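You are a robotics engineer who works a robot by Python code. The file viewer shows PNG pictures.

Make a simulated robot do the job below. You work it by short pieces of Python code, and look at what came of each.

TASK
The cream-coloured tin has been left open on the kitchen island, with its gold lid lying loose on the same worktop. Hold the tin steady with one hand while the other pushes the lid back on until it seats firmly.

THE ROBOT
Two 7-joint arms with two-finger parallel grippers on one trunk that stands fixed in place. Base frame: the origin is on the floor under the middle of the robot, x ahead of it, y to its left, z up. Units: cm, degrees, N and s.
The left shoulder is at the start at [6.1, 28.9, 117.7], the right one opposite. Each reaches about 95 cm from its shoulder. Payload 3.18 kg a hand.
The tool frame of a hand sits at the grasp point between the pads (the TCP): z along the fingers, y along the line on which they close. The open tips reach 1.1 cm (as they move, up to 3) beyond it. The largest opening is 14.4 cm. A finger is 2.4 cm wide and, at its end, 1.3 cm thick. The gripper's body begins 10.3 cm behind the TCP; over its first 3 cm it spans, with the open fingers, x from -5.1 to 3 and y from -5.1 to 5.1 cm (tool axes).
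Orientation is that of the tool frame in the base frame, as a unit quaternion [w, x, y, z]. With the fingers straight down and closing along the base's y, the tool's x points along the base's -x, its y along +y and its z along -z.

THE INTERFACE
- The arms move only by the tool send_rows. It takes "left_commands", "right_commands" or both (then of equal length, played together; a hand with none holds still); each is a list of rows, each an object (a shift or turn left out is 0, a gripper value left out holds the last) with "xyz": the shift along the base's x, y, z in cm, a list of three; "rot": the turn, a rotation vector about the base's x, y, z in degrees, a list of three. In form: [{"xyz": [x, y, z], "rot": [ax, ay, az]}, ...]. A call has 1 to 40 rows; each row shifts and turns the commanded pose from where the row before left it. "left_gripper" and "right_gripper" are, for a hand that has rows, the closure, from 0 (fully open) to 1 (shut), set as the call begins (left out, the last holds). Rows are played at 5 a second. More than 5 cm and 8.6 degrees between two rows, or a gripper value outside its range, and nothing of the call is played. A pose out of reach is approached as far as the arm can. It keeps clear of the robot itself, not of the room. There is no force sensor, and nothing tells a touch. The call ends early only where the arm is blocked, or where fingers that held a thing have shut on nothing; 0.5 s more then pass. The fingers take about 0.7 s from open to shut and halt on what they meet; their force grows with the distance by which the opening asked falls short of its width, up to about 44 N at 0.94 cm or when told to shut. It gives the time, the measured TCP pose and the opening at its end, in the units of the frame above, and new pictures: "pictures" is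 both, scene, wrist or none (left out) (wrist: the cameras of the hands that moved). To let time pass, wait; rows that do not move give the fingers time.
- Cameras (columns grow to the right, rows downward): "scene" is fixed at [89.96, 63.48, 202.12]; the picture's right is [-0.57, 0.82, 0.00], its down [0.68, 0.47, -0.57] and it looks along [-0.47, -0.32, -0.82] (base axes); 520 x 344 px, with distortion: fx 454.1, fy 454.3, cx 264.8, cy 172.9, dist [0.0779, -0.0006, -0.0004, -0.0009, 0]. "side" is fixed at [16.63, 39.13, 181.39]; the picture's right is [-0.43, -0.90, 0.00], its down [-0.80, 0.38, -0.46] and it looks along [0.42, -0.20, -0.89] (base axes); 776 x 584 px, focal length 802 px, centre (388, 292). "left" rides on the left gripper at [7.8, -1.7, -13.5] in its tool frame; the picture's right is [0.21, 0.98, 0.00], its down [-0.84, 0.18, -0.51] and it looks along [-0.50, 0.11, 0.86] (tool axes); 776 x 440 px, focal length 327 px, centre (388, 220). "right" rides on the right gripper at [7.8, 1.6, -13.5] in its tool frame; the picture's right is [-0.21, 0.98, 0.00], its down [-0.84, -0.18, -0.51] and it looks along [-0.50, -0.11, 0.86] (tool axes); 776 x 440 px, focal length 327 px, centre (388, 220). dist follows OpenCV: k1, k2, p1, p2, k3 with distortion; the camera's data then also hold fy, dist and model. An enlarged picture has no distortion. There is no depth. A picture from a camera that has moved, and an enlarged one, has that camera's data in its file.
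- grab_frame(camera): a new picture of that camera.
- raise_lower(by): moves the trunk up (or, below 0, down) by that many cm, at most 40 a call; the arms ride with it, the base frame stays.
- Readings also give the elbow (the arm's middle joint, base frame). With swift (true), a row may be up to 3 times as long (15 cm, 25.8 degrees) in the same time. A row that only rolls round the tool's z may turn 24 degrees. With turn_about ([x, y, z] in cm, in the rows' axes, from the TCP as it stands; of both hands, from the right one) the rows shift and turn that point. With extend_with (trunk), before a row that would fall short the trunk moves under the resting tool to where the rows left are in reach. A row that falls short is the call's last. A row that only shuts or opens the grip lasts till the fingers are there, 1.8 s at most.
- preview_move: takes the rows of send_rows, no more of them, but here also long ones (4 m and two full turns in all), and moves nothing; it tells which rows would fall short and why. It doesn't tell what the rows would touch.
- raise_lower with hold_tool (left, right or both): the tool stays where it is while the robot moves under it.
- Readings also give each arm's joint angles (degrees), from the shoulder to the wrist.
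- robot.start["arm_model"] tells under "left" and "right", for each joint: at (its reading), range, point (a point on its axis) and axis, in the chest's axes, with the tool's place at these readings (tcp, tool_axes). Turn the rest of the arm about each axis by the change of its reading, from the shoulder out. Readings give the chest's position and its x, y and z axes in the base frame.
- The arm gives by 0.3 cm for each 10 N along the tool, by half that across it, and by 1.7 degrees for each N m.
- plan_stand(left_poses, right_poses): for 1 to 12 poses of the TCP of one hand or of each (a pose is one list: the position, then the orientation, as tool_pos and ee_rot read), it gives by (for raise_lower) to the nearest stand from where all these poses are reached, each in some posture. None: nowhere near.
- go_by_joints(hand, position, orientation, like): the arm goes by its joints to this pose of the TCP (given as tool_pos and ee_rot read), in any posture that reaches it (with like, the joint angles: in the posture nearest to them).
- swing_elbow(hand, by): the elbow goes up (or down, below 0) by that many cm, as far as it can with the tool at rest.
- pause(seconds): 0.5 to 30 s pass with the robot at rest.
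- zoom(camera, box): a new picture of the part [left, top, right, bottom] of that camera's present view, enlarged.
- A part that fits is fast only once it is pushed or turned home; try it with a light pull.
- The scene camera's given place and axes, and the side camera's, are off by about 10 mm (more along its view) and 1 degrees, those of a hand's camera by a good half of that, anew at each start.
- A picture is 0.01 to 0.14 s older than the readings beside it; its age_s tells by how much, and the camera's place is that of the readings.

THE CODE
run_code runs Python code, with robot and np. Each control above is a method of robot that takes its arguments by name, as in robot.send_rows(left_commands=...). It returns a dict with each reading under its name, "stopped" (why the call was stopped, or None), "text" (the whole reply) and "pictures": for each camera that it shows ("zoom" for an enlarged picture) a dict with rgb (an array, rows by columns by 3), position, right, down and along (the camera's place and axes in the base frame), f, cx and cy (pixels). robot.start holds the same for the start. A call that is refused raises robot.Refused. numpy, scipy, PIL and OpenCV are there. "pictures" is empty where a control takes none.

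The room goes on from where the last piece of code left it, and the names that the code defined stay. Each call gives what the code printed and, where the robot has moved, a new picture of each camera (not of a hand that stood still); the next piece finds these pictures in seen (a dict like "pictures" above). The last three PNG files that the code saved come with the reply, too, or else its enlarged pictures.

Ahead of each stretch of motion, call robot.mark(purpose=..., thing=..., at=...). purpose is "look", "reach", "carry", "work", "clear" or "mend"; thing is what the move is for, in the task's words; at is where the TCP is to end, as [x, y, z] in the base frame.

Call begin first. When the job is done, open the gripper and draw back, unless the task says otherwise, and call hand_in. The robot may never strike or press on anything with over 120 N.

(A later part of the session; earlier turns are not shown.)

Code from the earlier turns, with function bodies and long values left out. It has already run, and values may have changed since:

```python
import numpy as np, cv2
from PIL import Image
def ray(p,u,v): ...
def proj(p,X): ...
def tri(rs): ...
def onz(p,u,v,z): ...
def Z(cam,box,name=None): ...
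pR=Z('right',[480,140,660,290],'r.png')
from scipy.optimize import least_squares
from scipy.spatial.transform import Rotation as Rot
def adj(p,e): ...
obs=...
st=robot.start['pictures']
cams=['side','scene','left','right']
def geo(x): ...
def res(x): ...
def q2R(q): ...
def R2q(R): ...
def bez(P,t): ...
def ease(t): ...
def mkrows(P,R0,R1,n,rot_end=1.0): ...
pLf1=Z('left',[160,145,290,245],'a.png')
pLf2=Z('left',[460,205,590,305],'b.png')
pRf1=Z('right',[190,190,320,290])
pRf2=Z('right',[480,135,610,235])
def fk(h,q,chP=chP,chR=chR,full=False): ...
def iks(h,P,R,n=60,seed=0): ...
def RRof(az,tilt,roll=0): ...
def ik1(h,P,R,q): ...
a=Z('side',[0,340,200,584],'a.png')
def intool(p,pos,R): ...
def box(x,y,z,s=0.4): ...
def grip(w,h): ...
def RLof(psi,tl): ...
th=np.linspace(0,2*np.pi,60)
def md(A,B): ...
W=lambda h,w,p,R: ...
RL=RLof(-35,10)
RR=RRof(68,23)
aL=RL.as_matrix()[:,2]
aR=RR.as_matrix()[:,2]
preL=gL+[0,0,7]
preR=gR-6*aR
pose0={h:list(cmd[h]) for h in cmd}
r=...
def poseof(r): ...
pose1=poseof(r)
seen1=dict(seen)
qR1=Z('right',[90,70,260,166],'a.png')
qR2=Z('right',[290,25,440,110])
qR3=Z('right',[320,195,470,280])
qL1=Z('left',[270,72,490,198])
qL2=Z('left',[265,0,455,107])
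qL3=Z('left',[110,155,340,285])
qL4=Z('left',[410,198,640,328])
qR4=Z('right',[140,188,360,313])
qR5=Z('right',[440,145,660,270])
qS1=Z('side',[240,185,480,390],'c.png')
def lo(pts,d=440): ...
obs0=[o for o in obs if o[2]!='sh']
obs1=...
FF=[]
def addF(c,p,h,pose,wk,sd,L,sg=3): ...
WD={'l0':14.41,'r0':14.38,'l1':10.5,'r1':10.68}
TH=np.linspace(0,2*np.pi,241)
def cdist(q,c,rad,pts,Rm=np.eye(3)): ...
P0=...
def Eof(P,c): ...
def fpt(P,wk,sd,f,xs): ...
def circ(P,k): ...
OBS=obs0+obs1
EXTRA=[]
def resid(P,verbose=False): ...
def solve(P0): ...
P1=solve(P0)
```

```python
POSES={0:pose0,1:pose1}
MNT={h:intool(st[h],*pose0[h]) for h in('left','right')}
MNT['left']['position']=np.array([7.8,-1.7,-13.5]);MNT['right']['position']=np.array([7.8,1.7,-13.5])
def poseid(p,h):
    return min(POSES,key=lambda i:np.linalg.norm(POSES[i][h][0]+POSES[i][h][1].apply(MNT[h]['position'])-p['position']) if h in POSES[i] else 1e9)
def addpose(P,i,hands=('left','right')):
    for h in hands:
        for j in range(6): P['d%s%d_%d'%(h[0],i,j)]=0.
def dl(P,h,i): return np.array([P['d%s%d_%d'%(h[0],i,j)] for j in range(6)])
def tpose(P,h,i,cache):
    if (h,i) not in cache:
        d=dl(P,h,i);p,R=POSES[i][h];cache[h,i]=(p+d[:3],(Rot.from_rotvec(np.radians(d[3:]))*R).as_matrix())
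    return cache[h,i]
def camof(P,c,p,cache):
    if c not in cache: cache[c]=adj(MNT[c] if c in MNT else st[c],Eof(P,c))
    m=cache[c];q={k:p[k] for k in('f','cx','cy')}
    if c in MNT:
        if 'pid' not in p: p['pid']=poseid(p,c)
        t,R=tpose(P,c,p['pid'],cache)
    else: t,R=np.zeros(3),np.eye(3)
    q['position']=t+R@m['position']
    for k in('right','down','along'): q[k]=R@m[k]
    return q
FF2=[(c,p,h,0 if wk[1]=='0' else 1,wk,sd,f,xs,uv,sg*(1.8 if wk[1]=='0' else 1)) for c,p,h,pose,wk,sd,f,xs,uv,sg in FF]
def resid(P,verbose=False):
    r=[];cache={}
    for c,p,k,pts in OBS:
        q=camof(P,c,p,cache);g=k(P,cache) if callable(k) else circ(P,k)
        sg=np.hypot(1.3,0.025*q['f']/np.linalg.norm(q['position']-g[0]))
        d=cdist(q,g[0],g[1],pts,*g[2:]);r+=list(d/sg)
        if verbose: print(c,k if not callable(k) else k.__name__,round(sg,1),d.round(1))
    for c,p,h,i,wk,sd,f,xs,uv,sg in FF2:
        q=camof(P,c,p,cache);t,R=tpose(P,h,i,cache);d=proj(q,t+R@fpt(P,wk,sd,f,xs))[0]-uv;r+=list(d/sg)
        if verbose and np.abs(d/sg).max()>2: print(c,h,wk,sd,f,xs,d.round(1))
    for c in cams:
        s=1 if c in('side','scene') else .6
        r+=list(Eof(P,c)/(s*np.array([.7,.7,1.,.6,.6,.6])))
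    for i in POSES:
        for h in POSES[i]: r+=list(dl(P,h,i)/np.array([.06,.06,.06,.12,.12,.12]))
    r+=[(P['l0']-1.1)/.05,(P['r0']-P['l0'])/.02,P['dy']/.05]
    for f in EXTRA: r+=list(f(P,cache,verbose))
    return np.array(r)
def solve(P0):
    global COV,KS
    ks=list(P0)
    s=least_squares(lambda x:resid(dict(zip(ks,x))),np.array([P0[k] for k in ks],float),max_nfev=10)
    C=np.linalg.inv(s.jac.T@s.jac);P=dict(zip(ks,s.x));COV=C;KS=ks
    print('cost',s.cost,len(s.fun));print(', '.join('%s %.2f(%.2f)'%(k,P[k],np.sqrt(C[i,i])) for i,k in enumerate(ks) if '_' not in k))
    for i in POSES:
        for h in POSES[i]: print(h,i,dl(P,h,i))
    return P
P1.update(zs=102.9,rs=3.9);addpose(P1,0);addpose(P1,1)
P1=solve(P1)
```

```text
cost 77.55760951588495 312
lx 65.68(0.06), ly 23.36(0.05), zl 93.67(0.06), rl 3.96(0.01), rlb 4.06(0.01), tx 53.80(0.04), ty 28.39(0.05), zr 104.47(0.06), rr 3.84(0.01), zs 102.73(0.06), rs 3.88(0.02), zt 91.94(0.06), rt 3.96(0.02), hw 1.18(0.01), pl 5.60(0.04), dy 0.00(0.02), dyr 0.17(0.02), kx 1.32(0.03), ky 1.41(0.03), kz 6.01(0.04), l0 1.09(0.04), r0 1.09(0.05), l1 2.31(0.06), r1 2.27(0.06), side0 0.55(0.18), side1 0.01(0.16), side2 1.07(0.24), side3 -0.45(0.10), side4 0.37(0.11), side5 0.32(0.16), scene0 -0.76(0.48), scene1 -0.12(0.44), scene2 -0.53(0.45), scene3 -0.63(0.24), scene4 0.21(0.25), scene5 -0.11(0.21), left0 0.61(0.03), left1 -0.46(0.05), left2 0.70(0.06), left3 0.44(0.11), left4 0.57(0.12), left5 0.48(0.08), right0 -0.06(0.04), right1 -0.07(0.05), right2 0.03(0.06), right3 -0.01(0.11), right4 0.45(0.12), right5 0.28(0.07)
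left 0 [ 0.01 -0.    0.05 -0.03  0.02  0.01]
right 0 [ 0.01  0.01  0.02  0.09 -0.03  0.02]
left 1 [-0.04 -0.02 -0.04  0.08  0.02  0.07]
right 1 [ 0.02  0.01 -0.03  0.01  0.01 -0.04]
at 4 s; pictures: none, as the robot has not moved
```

```python
P=P1;lid=np.array([P['lx'],P['ly']]);tin=np.array([P['tx'],P['ty']])
ims=[]
for p,i in((a if isinstance(a,dict) else None,0),(qS1,1)):
    if p is None: continue
    q=camof(P,'side',p,{});im=p['rgb'].copy();t,R=tpose(P,'left',i,{})
    for m,col in((MNT['left'],(255,0,0)),(adj(MNT['left'],Eof(P,'left')),(0,255,0))):
        for dz in(-0.1,-3.0):
            X=np.array([m['position']+1.5*(sx*m['right']+sy*m['down'])+dz*m['along'] for sx,sy in((1,1),(1,-1),(-1,-1),(-1,1))])
            cv2.polylines(im,[proj(q,t+X@R.T).round().astype(np.int32)],True,col,1)
    c=proj(q,t+R@MNT['left']['position'])[0].astype(int)
    ims.append(np.array(Image.fromarray(im).crop((c[0]-110,c[1]-110,c[0]+110,c[1]+110)).resize((550,550))))
Image.fromarray(np.hstack(ims)).save('a.png')
gL=np.r_[lid,93.07]-2.1*aL;gR=np.r_[tin,97.9]-1.2*aR
tinP=np.vstack([np.c_[tin[0]+3.88*np.cos(th),tin[1]+3.88*np.sin(th),0*th+z] for z in np.linspace(92,104.5,25)])
for m in(MNT['left'],adj(MNT['left'],Eof(P,'left'))):
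    H=m['position']+box((-1.6,1.6),(-1.6,1.6),(-3,0),.2)@np.array([m['right'],m['down'],m['along']])
    H=gL+RL.apply(H);print('housing',H[:,2].min(),md(H,tinP))
print(md(W('left',10.5,gL,RL),W('right',10.7,gR,RR)),md(W('left',10.5,gL,RL),tinP))
G=W('right',10.7,gR,RR);m=G[:,0]+G[:,1]>66;print(G[m,2].min(),G[:,2].min(),(G[G[:,2]<93.5][:,:2].sum(1)).max())
r2L,_=mkrows([preL,gL+[0,0,4],gL],RL,RL,7);r2R,_=mkrows([preR,gR-3*aR,gR],RR,RR,7)
print(gL,gR,robot.preview_move(left_commands=r2L,right_commands=r2R)['text'])
```

```text
housing 105.9890808442227 2.116196088661049
housing 105.16598436481692 1.1436160476128683
1.376523169737786 1.3903443502301325
96.38673239588142 93.16653618517515 60.27689260357828
[65.38 23.56 95.14] [53.39 27.36 98.37] every row is in reach
at 4 s; pictures: scene, side, a.png
```

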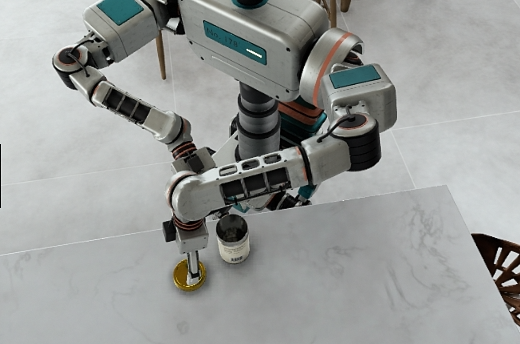

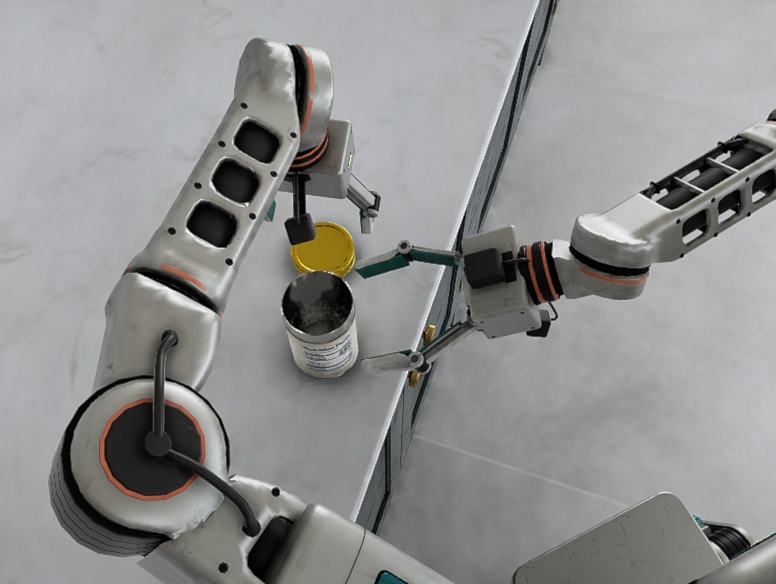

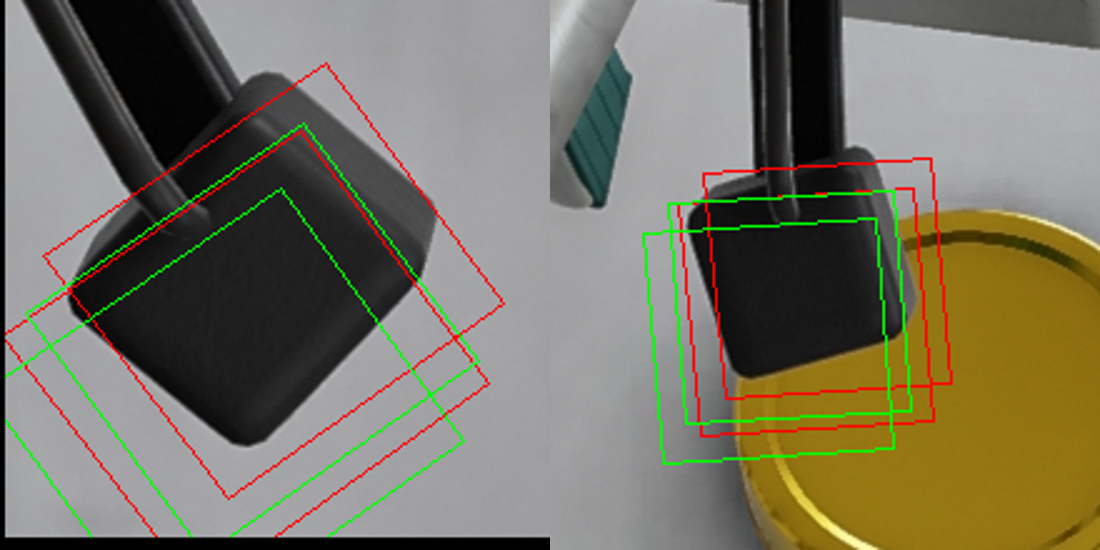

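```python
robot.mark(purpose='reach',thing='gold lid (left hand) and cream-coloured tin (right hand)',at=gL.tolist())
r=robot.send_rows(left_commands=r2L,right_commands=r2R)
print(r['text']);cmd={'left':[gL,RL],'right':[gR,RR]}
pose2=poseof(r);r_2=r
def overlay(P,c,p,circs,pts=None):
    q=camof(P,c,p,{});im=p['rgb'].copy()
    for g in circs:
        Rm=g[2] if len(g)>2 else np.eye(3)
        X=np.array(g[0])+(np.c_[np.cos(TH),np.sin(TH),0*TH]*g[1])[::3]@Rm.T
        X=X[(X-q['position'])@q['along']>0.5]
        for u,v in proj(q,X):
            if abs(u)<3000 and abs(v)<3000: cv2.circle(im,(int(round(u)),int(round(v))),1,(255,0,0),-1)
    if pts is not None:
        for u,v in proj(q,pts): cv2.circle(im,(int(round(u)),int(round(v))),2,(0,255,0),-1)
    return im
POSES[2]=pose2;addpose(P,2)
sL=Z('left',[230,110,530,280]);sR=Z('right',[0,70,300,240])
tp=np.array([pose2['left'][0]+pose2['left'][1].apply(fpt(P,'l1',sd,'tip',xs)) for sd in(-1,1) for xs in(-1,1)])
cs=[circ(P,k) for k in('lt','lb','rim','tb')]
Image.fromarray(np.vstack([overlay(P,'left',sL,cs,tp),overlay(P,'right',sR,cs,tp)])).save('a.png')
```

```text
t: 6.1
left_tool_pos: [65.34, 23.61, 95.11]
left_ee_rot: [0.082, 0.299, 0.95, -0.027]
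left_width: 10.5
left_joint angles: [-66.4, 146.3, 60.9, 85.0, -94.2, 77.0, 168.3]
left_elbow: [36.41, 46.39, 127.61]
right_tool_pos: [53.34, 27.37, 98.4]
right_ee_rot: [0.457, -0.467, 0.692, 0.306]
right_width: 10.68
right_joint angles: [84.7, 2.5, -96.1, 92.6, -156.7, 32.4, -132.7]
right_elbow: [41.99, -27.43, 112.08]
left joints allow a turn about the tool's z of: [340.0, 0.0]
right joints allow a turn about the tool's z of: [100.0, -60.0]
trunk travel left (down, up): [-25.8, 11.1]
chest position: [4.11, 0.02, 117.95]
chest axes: [[0.9986, 0.0, -0.0525], [0.0, 1.0, 0.0], [0.0525, 0.0, 0.9986]]
at 6 s; pictures: scene, right, left, side, a.png
```

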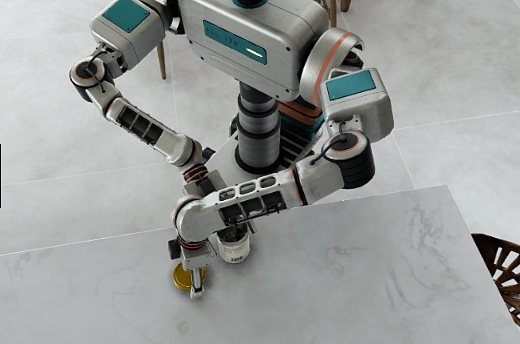

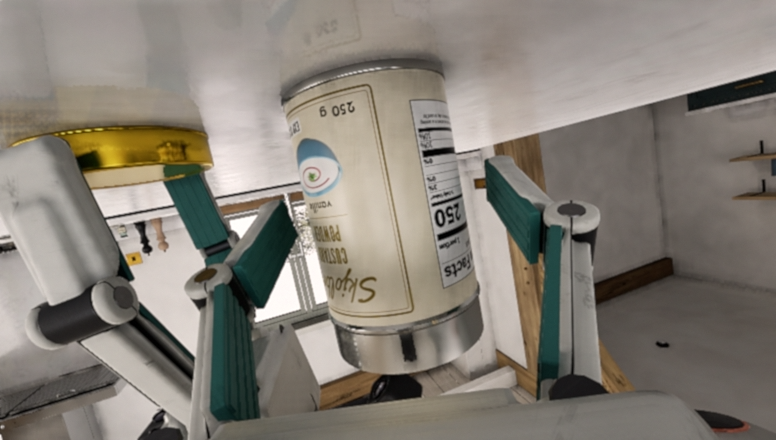

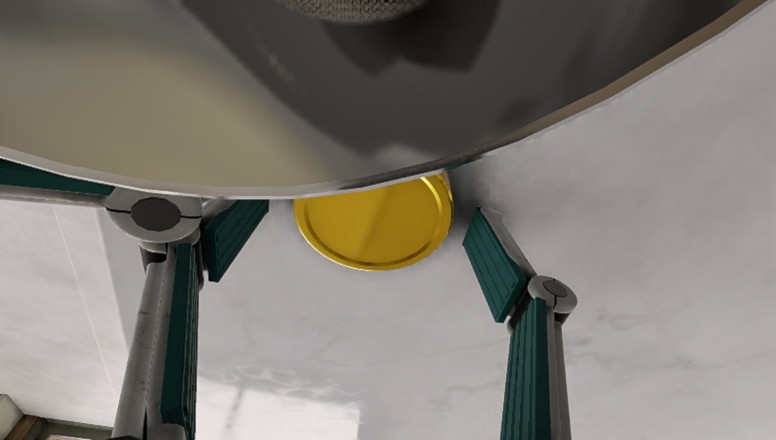

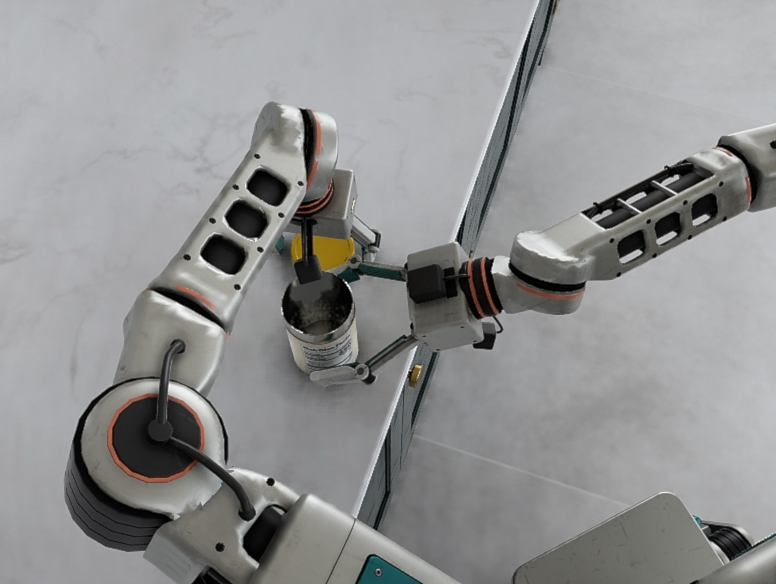

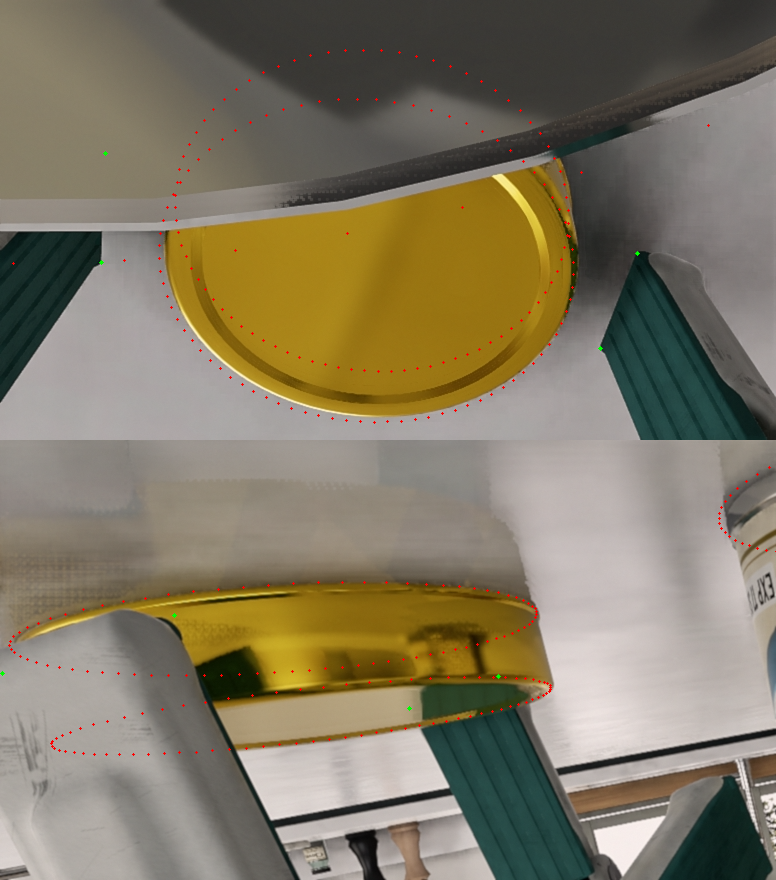

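```python
seen2=dict(seen)
sR2=Z('right',[300,275,510,394]);sR3=Z('right',[260,40,470,159])
Z0={'xyz':[0,0,0],'rot':[0,0,0]}
robot.mark(purpose='reach',thing='grip the cream-coloured tin (right hand) and the gold lid (left hand)',at=gL.tolist())
r=robot.send_rows(left_commands=[Z0],right_commands=[Z0],left_gripper=0.56,right_gripper=0.56)
print(r['text']);pose3=poseof(r)
POSES[3]=pose3;addpose(P,3)
for p in(sL,sR,sR2,sR3,seen2['left'],seen2['right']): p['pid']=2
def ZZ(cam,box,i):
    p=Z(cam,box);p['pid']=i;return p
tL=ZZ('left',[230,110,530,280],3);tR=ZZ('right',[0,70,300,240],3);tR2=ZZ('right',[300,275,510,394],3);tR3=ZZ('right',[260,40,470,159],3)
Image.fromarray(np.vstack([tL['rgb'],tR['rgb']])).save('a.png')
Image.fromarray(np.vstack([sR3['rgb'],sR2['rgb']])).save('b.png')
Image.fromarray(np.vstack([tR3['rgb'],tR2['rgb']])).save('c.png')
```

```text
t: 6.8
left_tool_pos: [65.34, 23.61, 95.09]
left_ee_rot: [0.082, 0.299, 0.95, -0.027]
left_width: 8.4
left_joint angles: [-66.4, 146.3, 60.9, 85.0, -94.2, 76.9, 168.3]
left_elbow: [36.41, 46.39, 127.61]
right_tool_pos: [53.34, 27.37, 98.4]
right_ee_rot: [0.458, -0.467, 0.692, 0.306]
right_width: 7.66
right_joint angles: [84.7, 2.5, -96.0, 92.6, -156.8, 32.5, -132.7]
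right_elbow: [41.99, -27.43, 112.08]
left joints allow a turn about the tool's z of: [340.0, 0.0]
right joints allow a turn about the tool's z of: [100.0, -60.0]
trunk travel left (down, up): [-25.8, 11.1]
chest position: [4.1, 0.02, 117.95]
chest axes: [[0.9986, 0.0, -0.0525], [0.0, 1.0, 0.0], [0.0525, 0.0, 0.9986]]
at 7 s; pictures: scene, right, left, side, a.png, b.png, c.png
```

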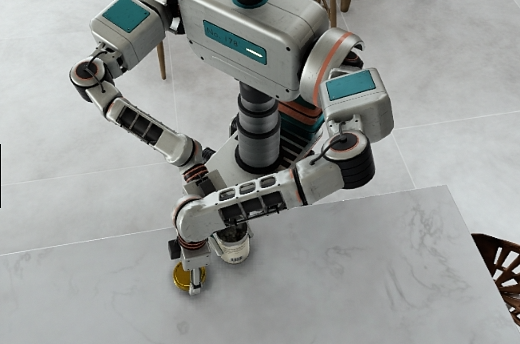

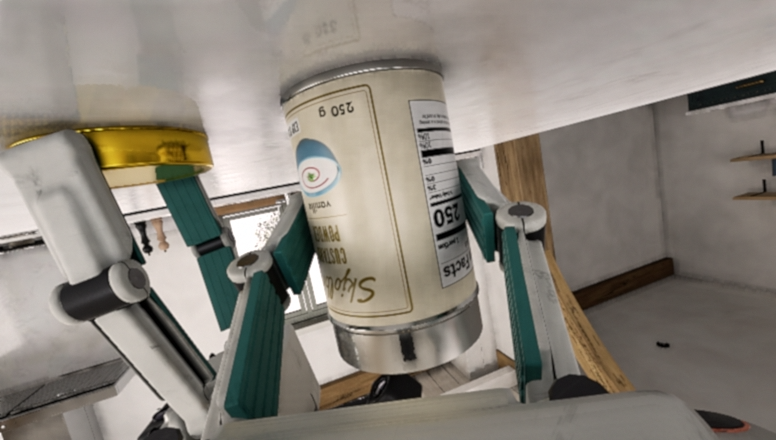

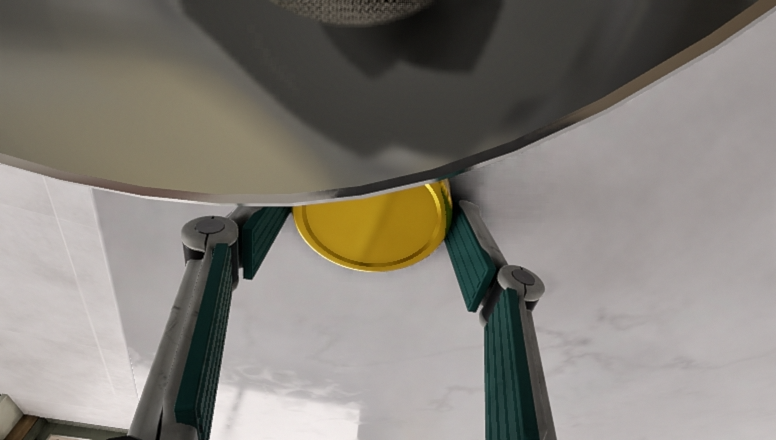

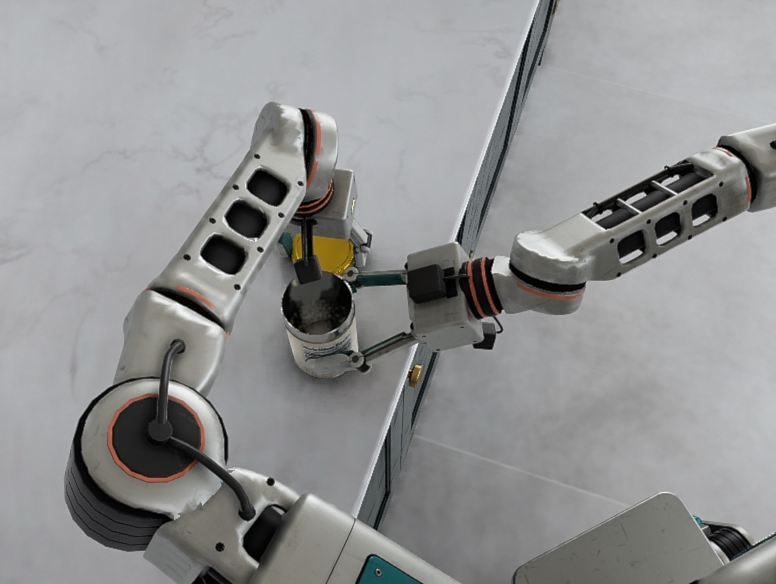

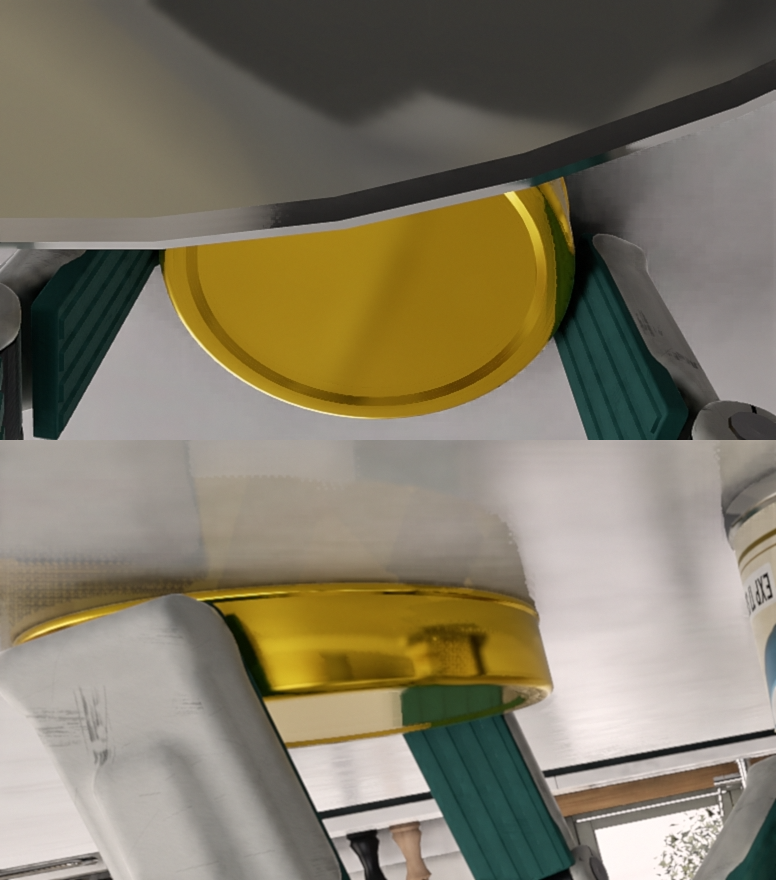

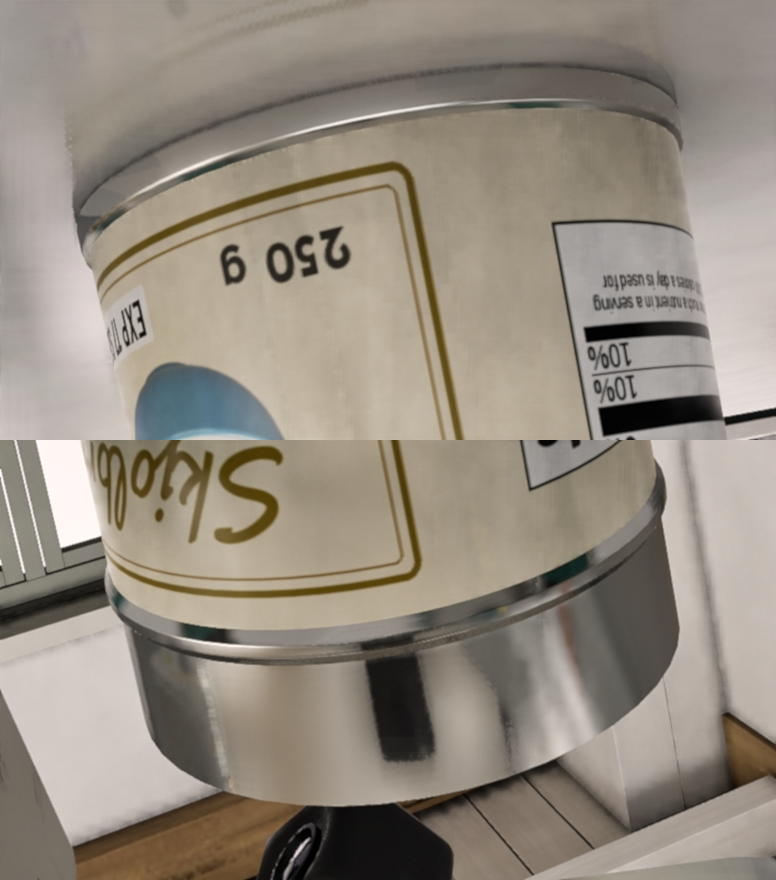

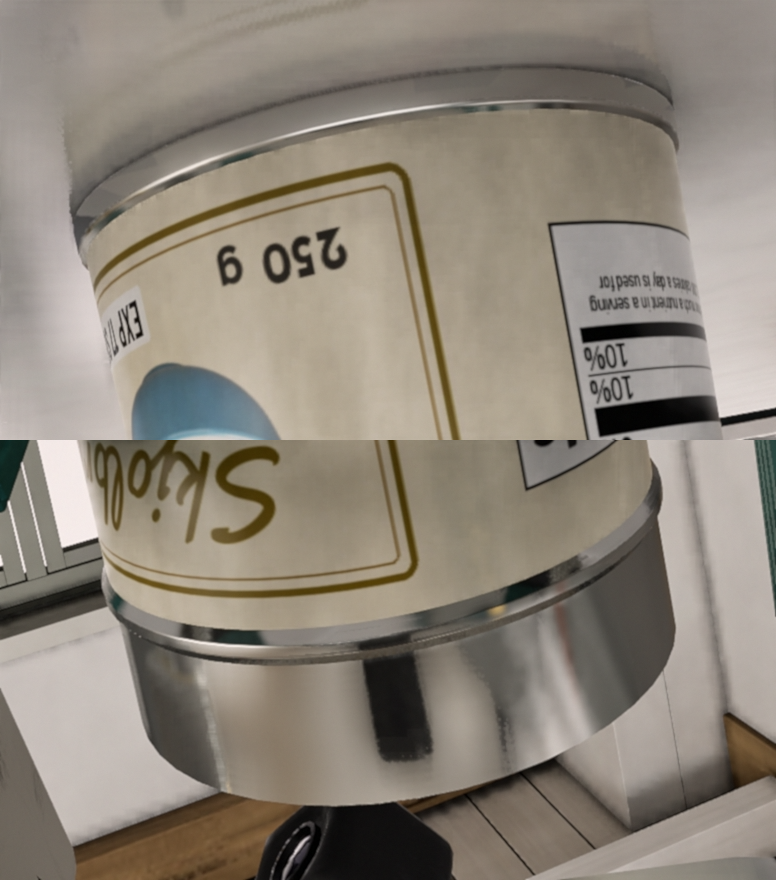

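```python
seen3=dict(seen)
hov=gL+np.r_[tin-lid+[0.04,-0.02],P['zr']-P['zt']+1.3]
rowsL,path=mkrows([gL,gL+[0,0,14],gL+[0,0,17],gL+[-3,1.2,17],hov+[0,0,3],hov],RL,RL,14)
lidP=np.vstack([np.c_[4.3*np.cos(th),4.3*np.sin(th),0*th+z] for z in(0,.9,1.8)])+np.r_[lid,P['zt']]-gL
GR=W('right',7.7,gR,RR)
print([(round(md(lidP+p,tinP),1),round(md(lidP+p,GR),1),round(md(W('left',8.4,p,RL),GR),1)) for p,_ in path])
t=robot.preview_move(left_commands=rowsL)['text'];print(t)
if 'every row' in t and min(md(lidP+p,tinP) for p,_ in path)>1.2:
    robot.mark(purpose='carry',thing='gold lid',at=(hov-[0,0,1.3]).tolist())
    r=robot.send_rows(left_commands=rowsL);print(r['text']);cmd['left']=[hov,RL];print(hov)
    POSES[4]=poseof(r);addpose(P,4)
    uL=ZZ('left',[230,110,530,280],4);uR=ZZ('right',[295,300,525,430],4);uS=ZZ('side',[240,245,400,385],4);uC=ZZ('scene',[190,195,280,270],4)
    cs=[circ(P,k) for k in('rim','tb')]
    Image.fromarray(np.vstack([uL['rgb'],uR['rgb']])).save('a.png')
    Image.fromarray(uS['rgb']).save('b.png');Image.fromarray(uC['rgb']).save('c.png')
```

```text
[(np.float64(4.7), np.float64(4.0), np.float64(3.0)), (np.float64(4.7), np.float64(3.6), np.float64(3.2)), (np.float64(4.7), np.float64(3.1), np.float64(3.5)), (np.float64(4.7), np.float64(2.8), np.float64(3.8)), (np.float64(4.6), np.float64(2.6), np.float64(4.4)), (np.float64(4.4), np.float64(3.4), np.float64(4.7)), (np.float64(3.8), np.float64(5.2), np.float64(5.7)), (np.float64(3.6), np.float64(6.5), np.float64(5.5)), (np.float64(3.8), np.float64(5.7), np.float64(4.5)), (np.float64(3.7), np.float64(4.7), np.float64(3.6)), (np.float64(3.2), np.float64(4.3), np.float64(3.1)), (np.float64(2.5), np.float64(4.3), np.float64(2.9)), (np.float64(1.7), np.float64(4.3), np.float64(2.8)), (np.float64(1.3), np.float64(4.3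), np.float64(2.9))]
every row is in reach
t: 10.2
left_tool_pos: [53.53, 28.6, 108.86]
left_ee_rot: [0.082, 0.299, 0.95, -0.027]
left_width: 8.4
left_joint angles: [-44.7, 130.1, 60.8, 107.1, -94.2, 93.1, 167.3]
left_elbow: [25.95, 54.93, 133.74]
right_tool_pos: [53.33, 27.36, 98.4]
right_ee_rot: [0.457, -0.468, 0.691, 0.307]
right_width: 7.66
right_joint angles: [85.0, 2.6, -96.0, 92.7, -156.6, 32.6, -132.7]
right_elbow: [41.99, -27.43, 112.08]
left joints allow a turn about the tool's z of: [340.0, 0.0]
trunk travel left (down, up): [-25.8, 11.1]
chest position: [4.13, 0.05, 117.81]
chest axes: [[0.9985, 0.0, -0.0545], [0.0, 1.0, 0.0], [0.0545, 0.0, 0.9985]]
[ 53.54  28.57 108.96]
at 10 s; pictures: scene, left, side, a.png, b.png, c.png
```

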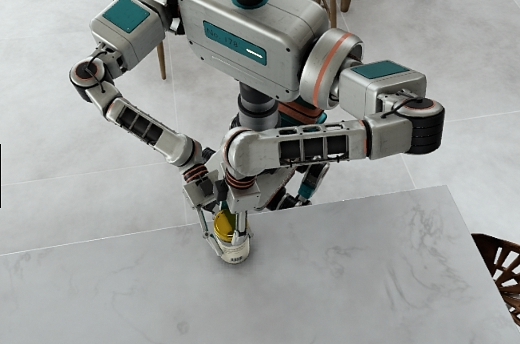

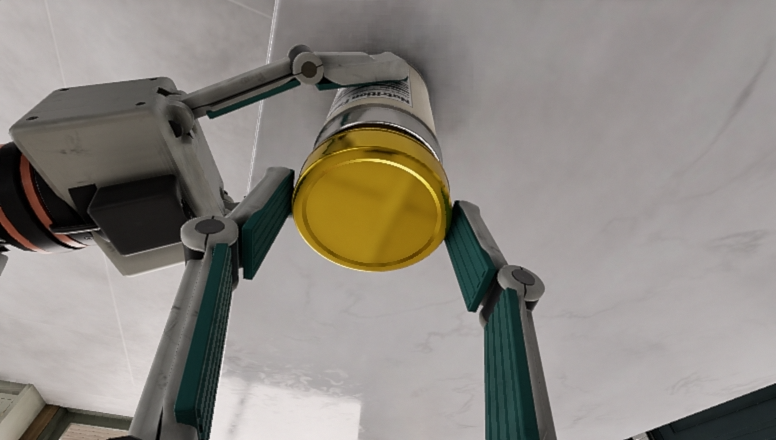

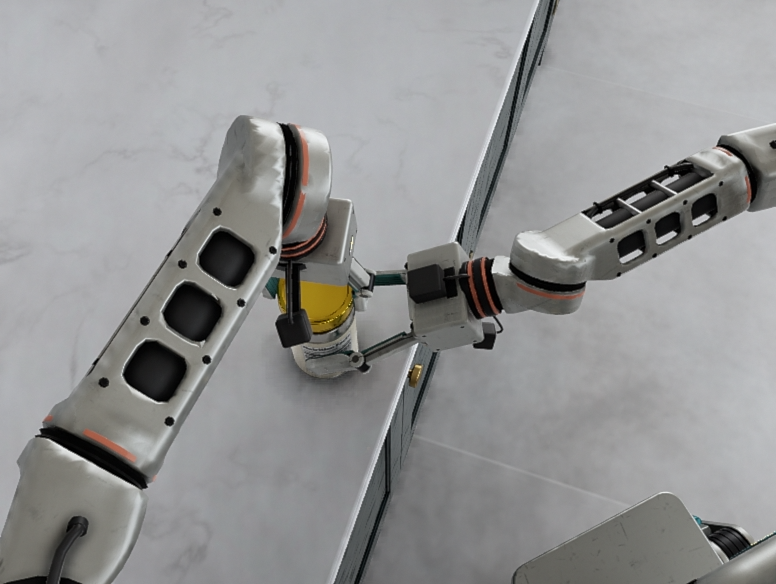

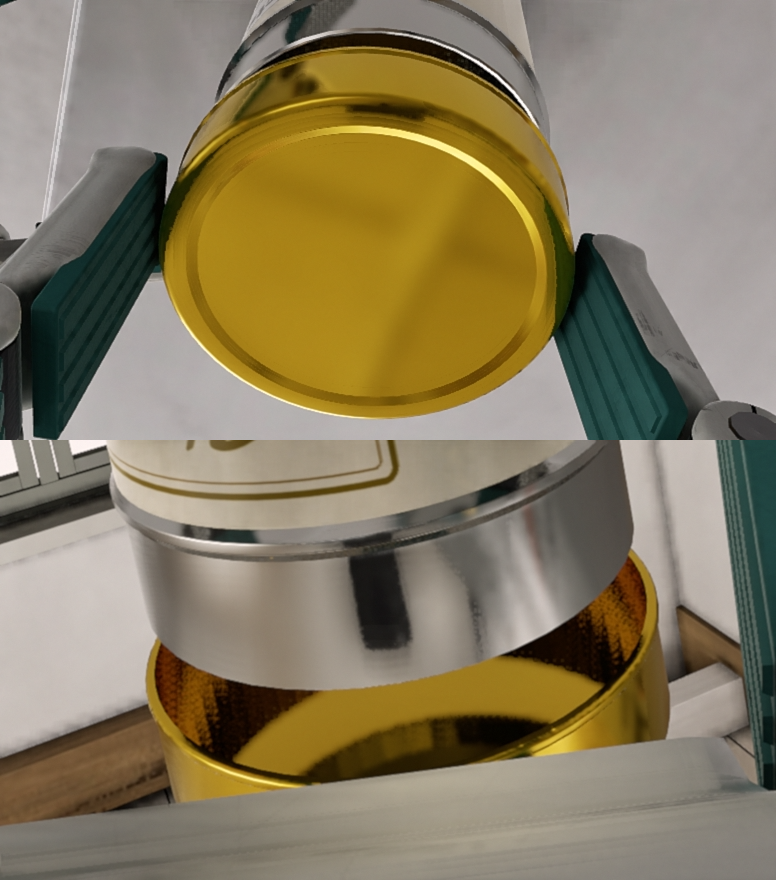

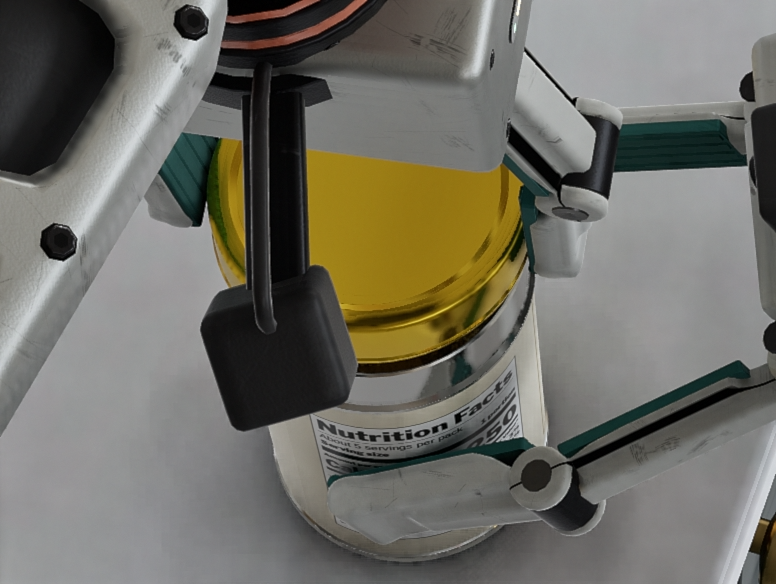

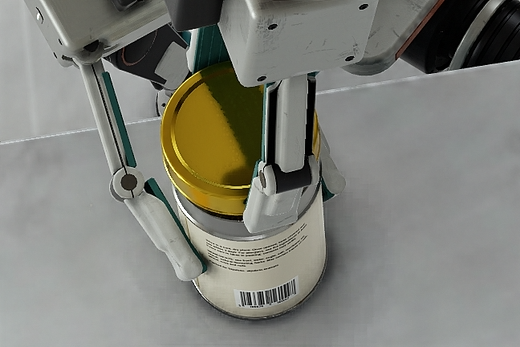

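```python
uL2=ZZ('left',[285,100,460,199],4)
Image.fromarray(uL2['rgb']).resize((1552,880),Image.BICUBIC).save('a.png')
Image.fromarray(uR['rgb']).resize((1552,880),Image.BICUBIC).save('b.png')
Image.fromarray(uL['rgb']).resize((1552,880),Image.BICUBIC).save('c.png')
```

```text
at 10 s; pictures: a.png, b.png, c.png
```

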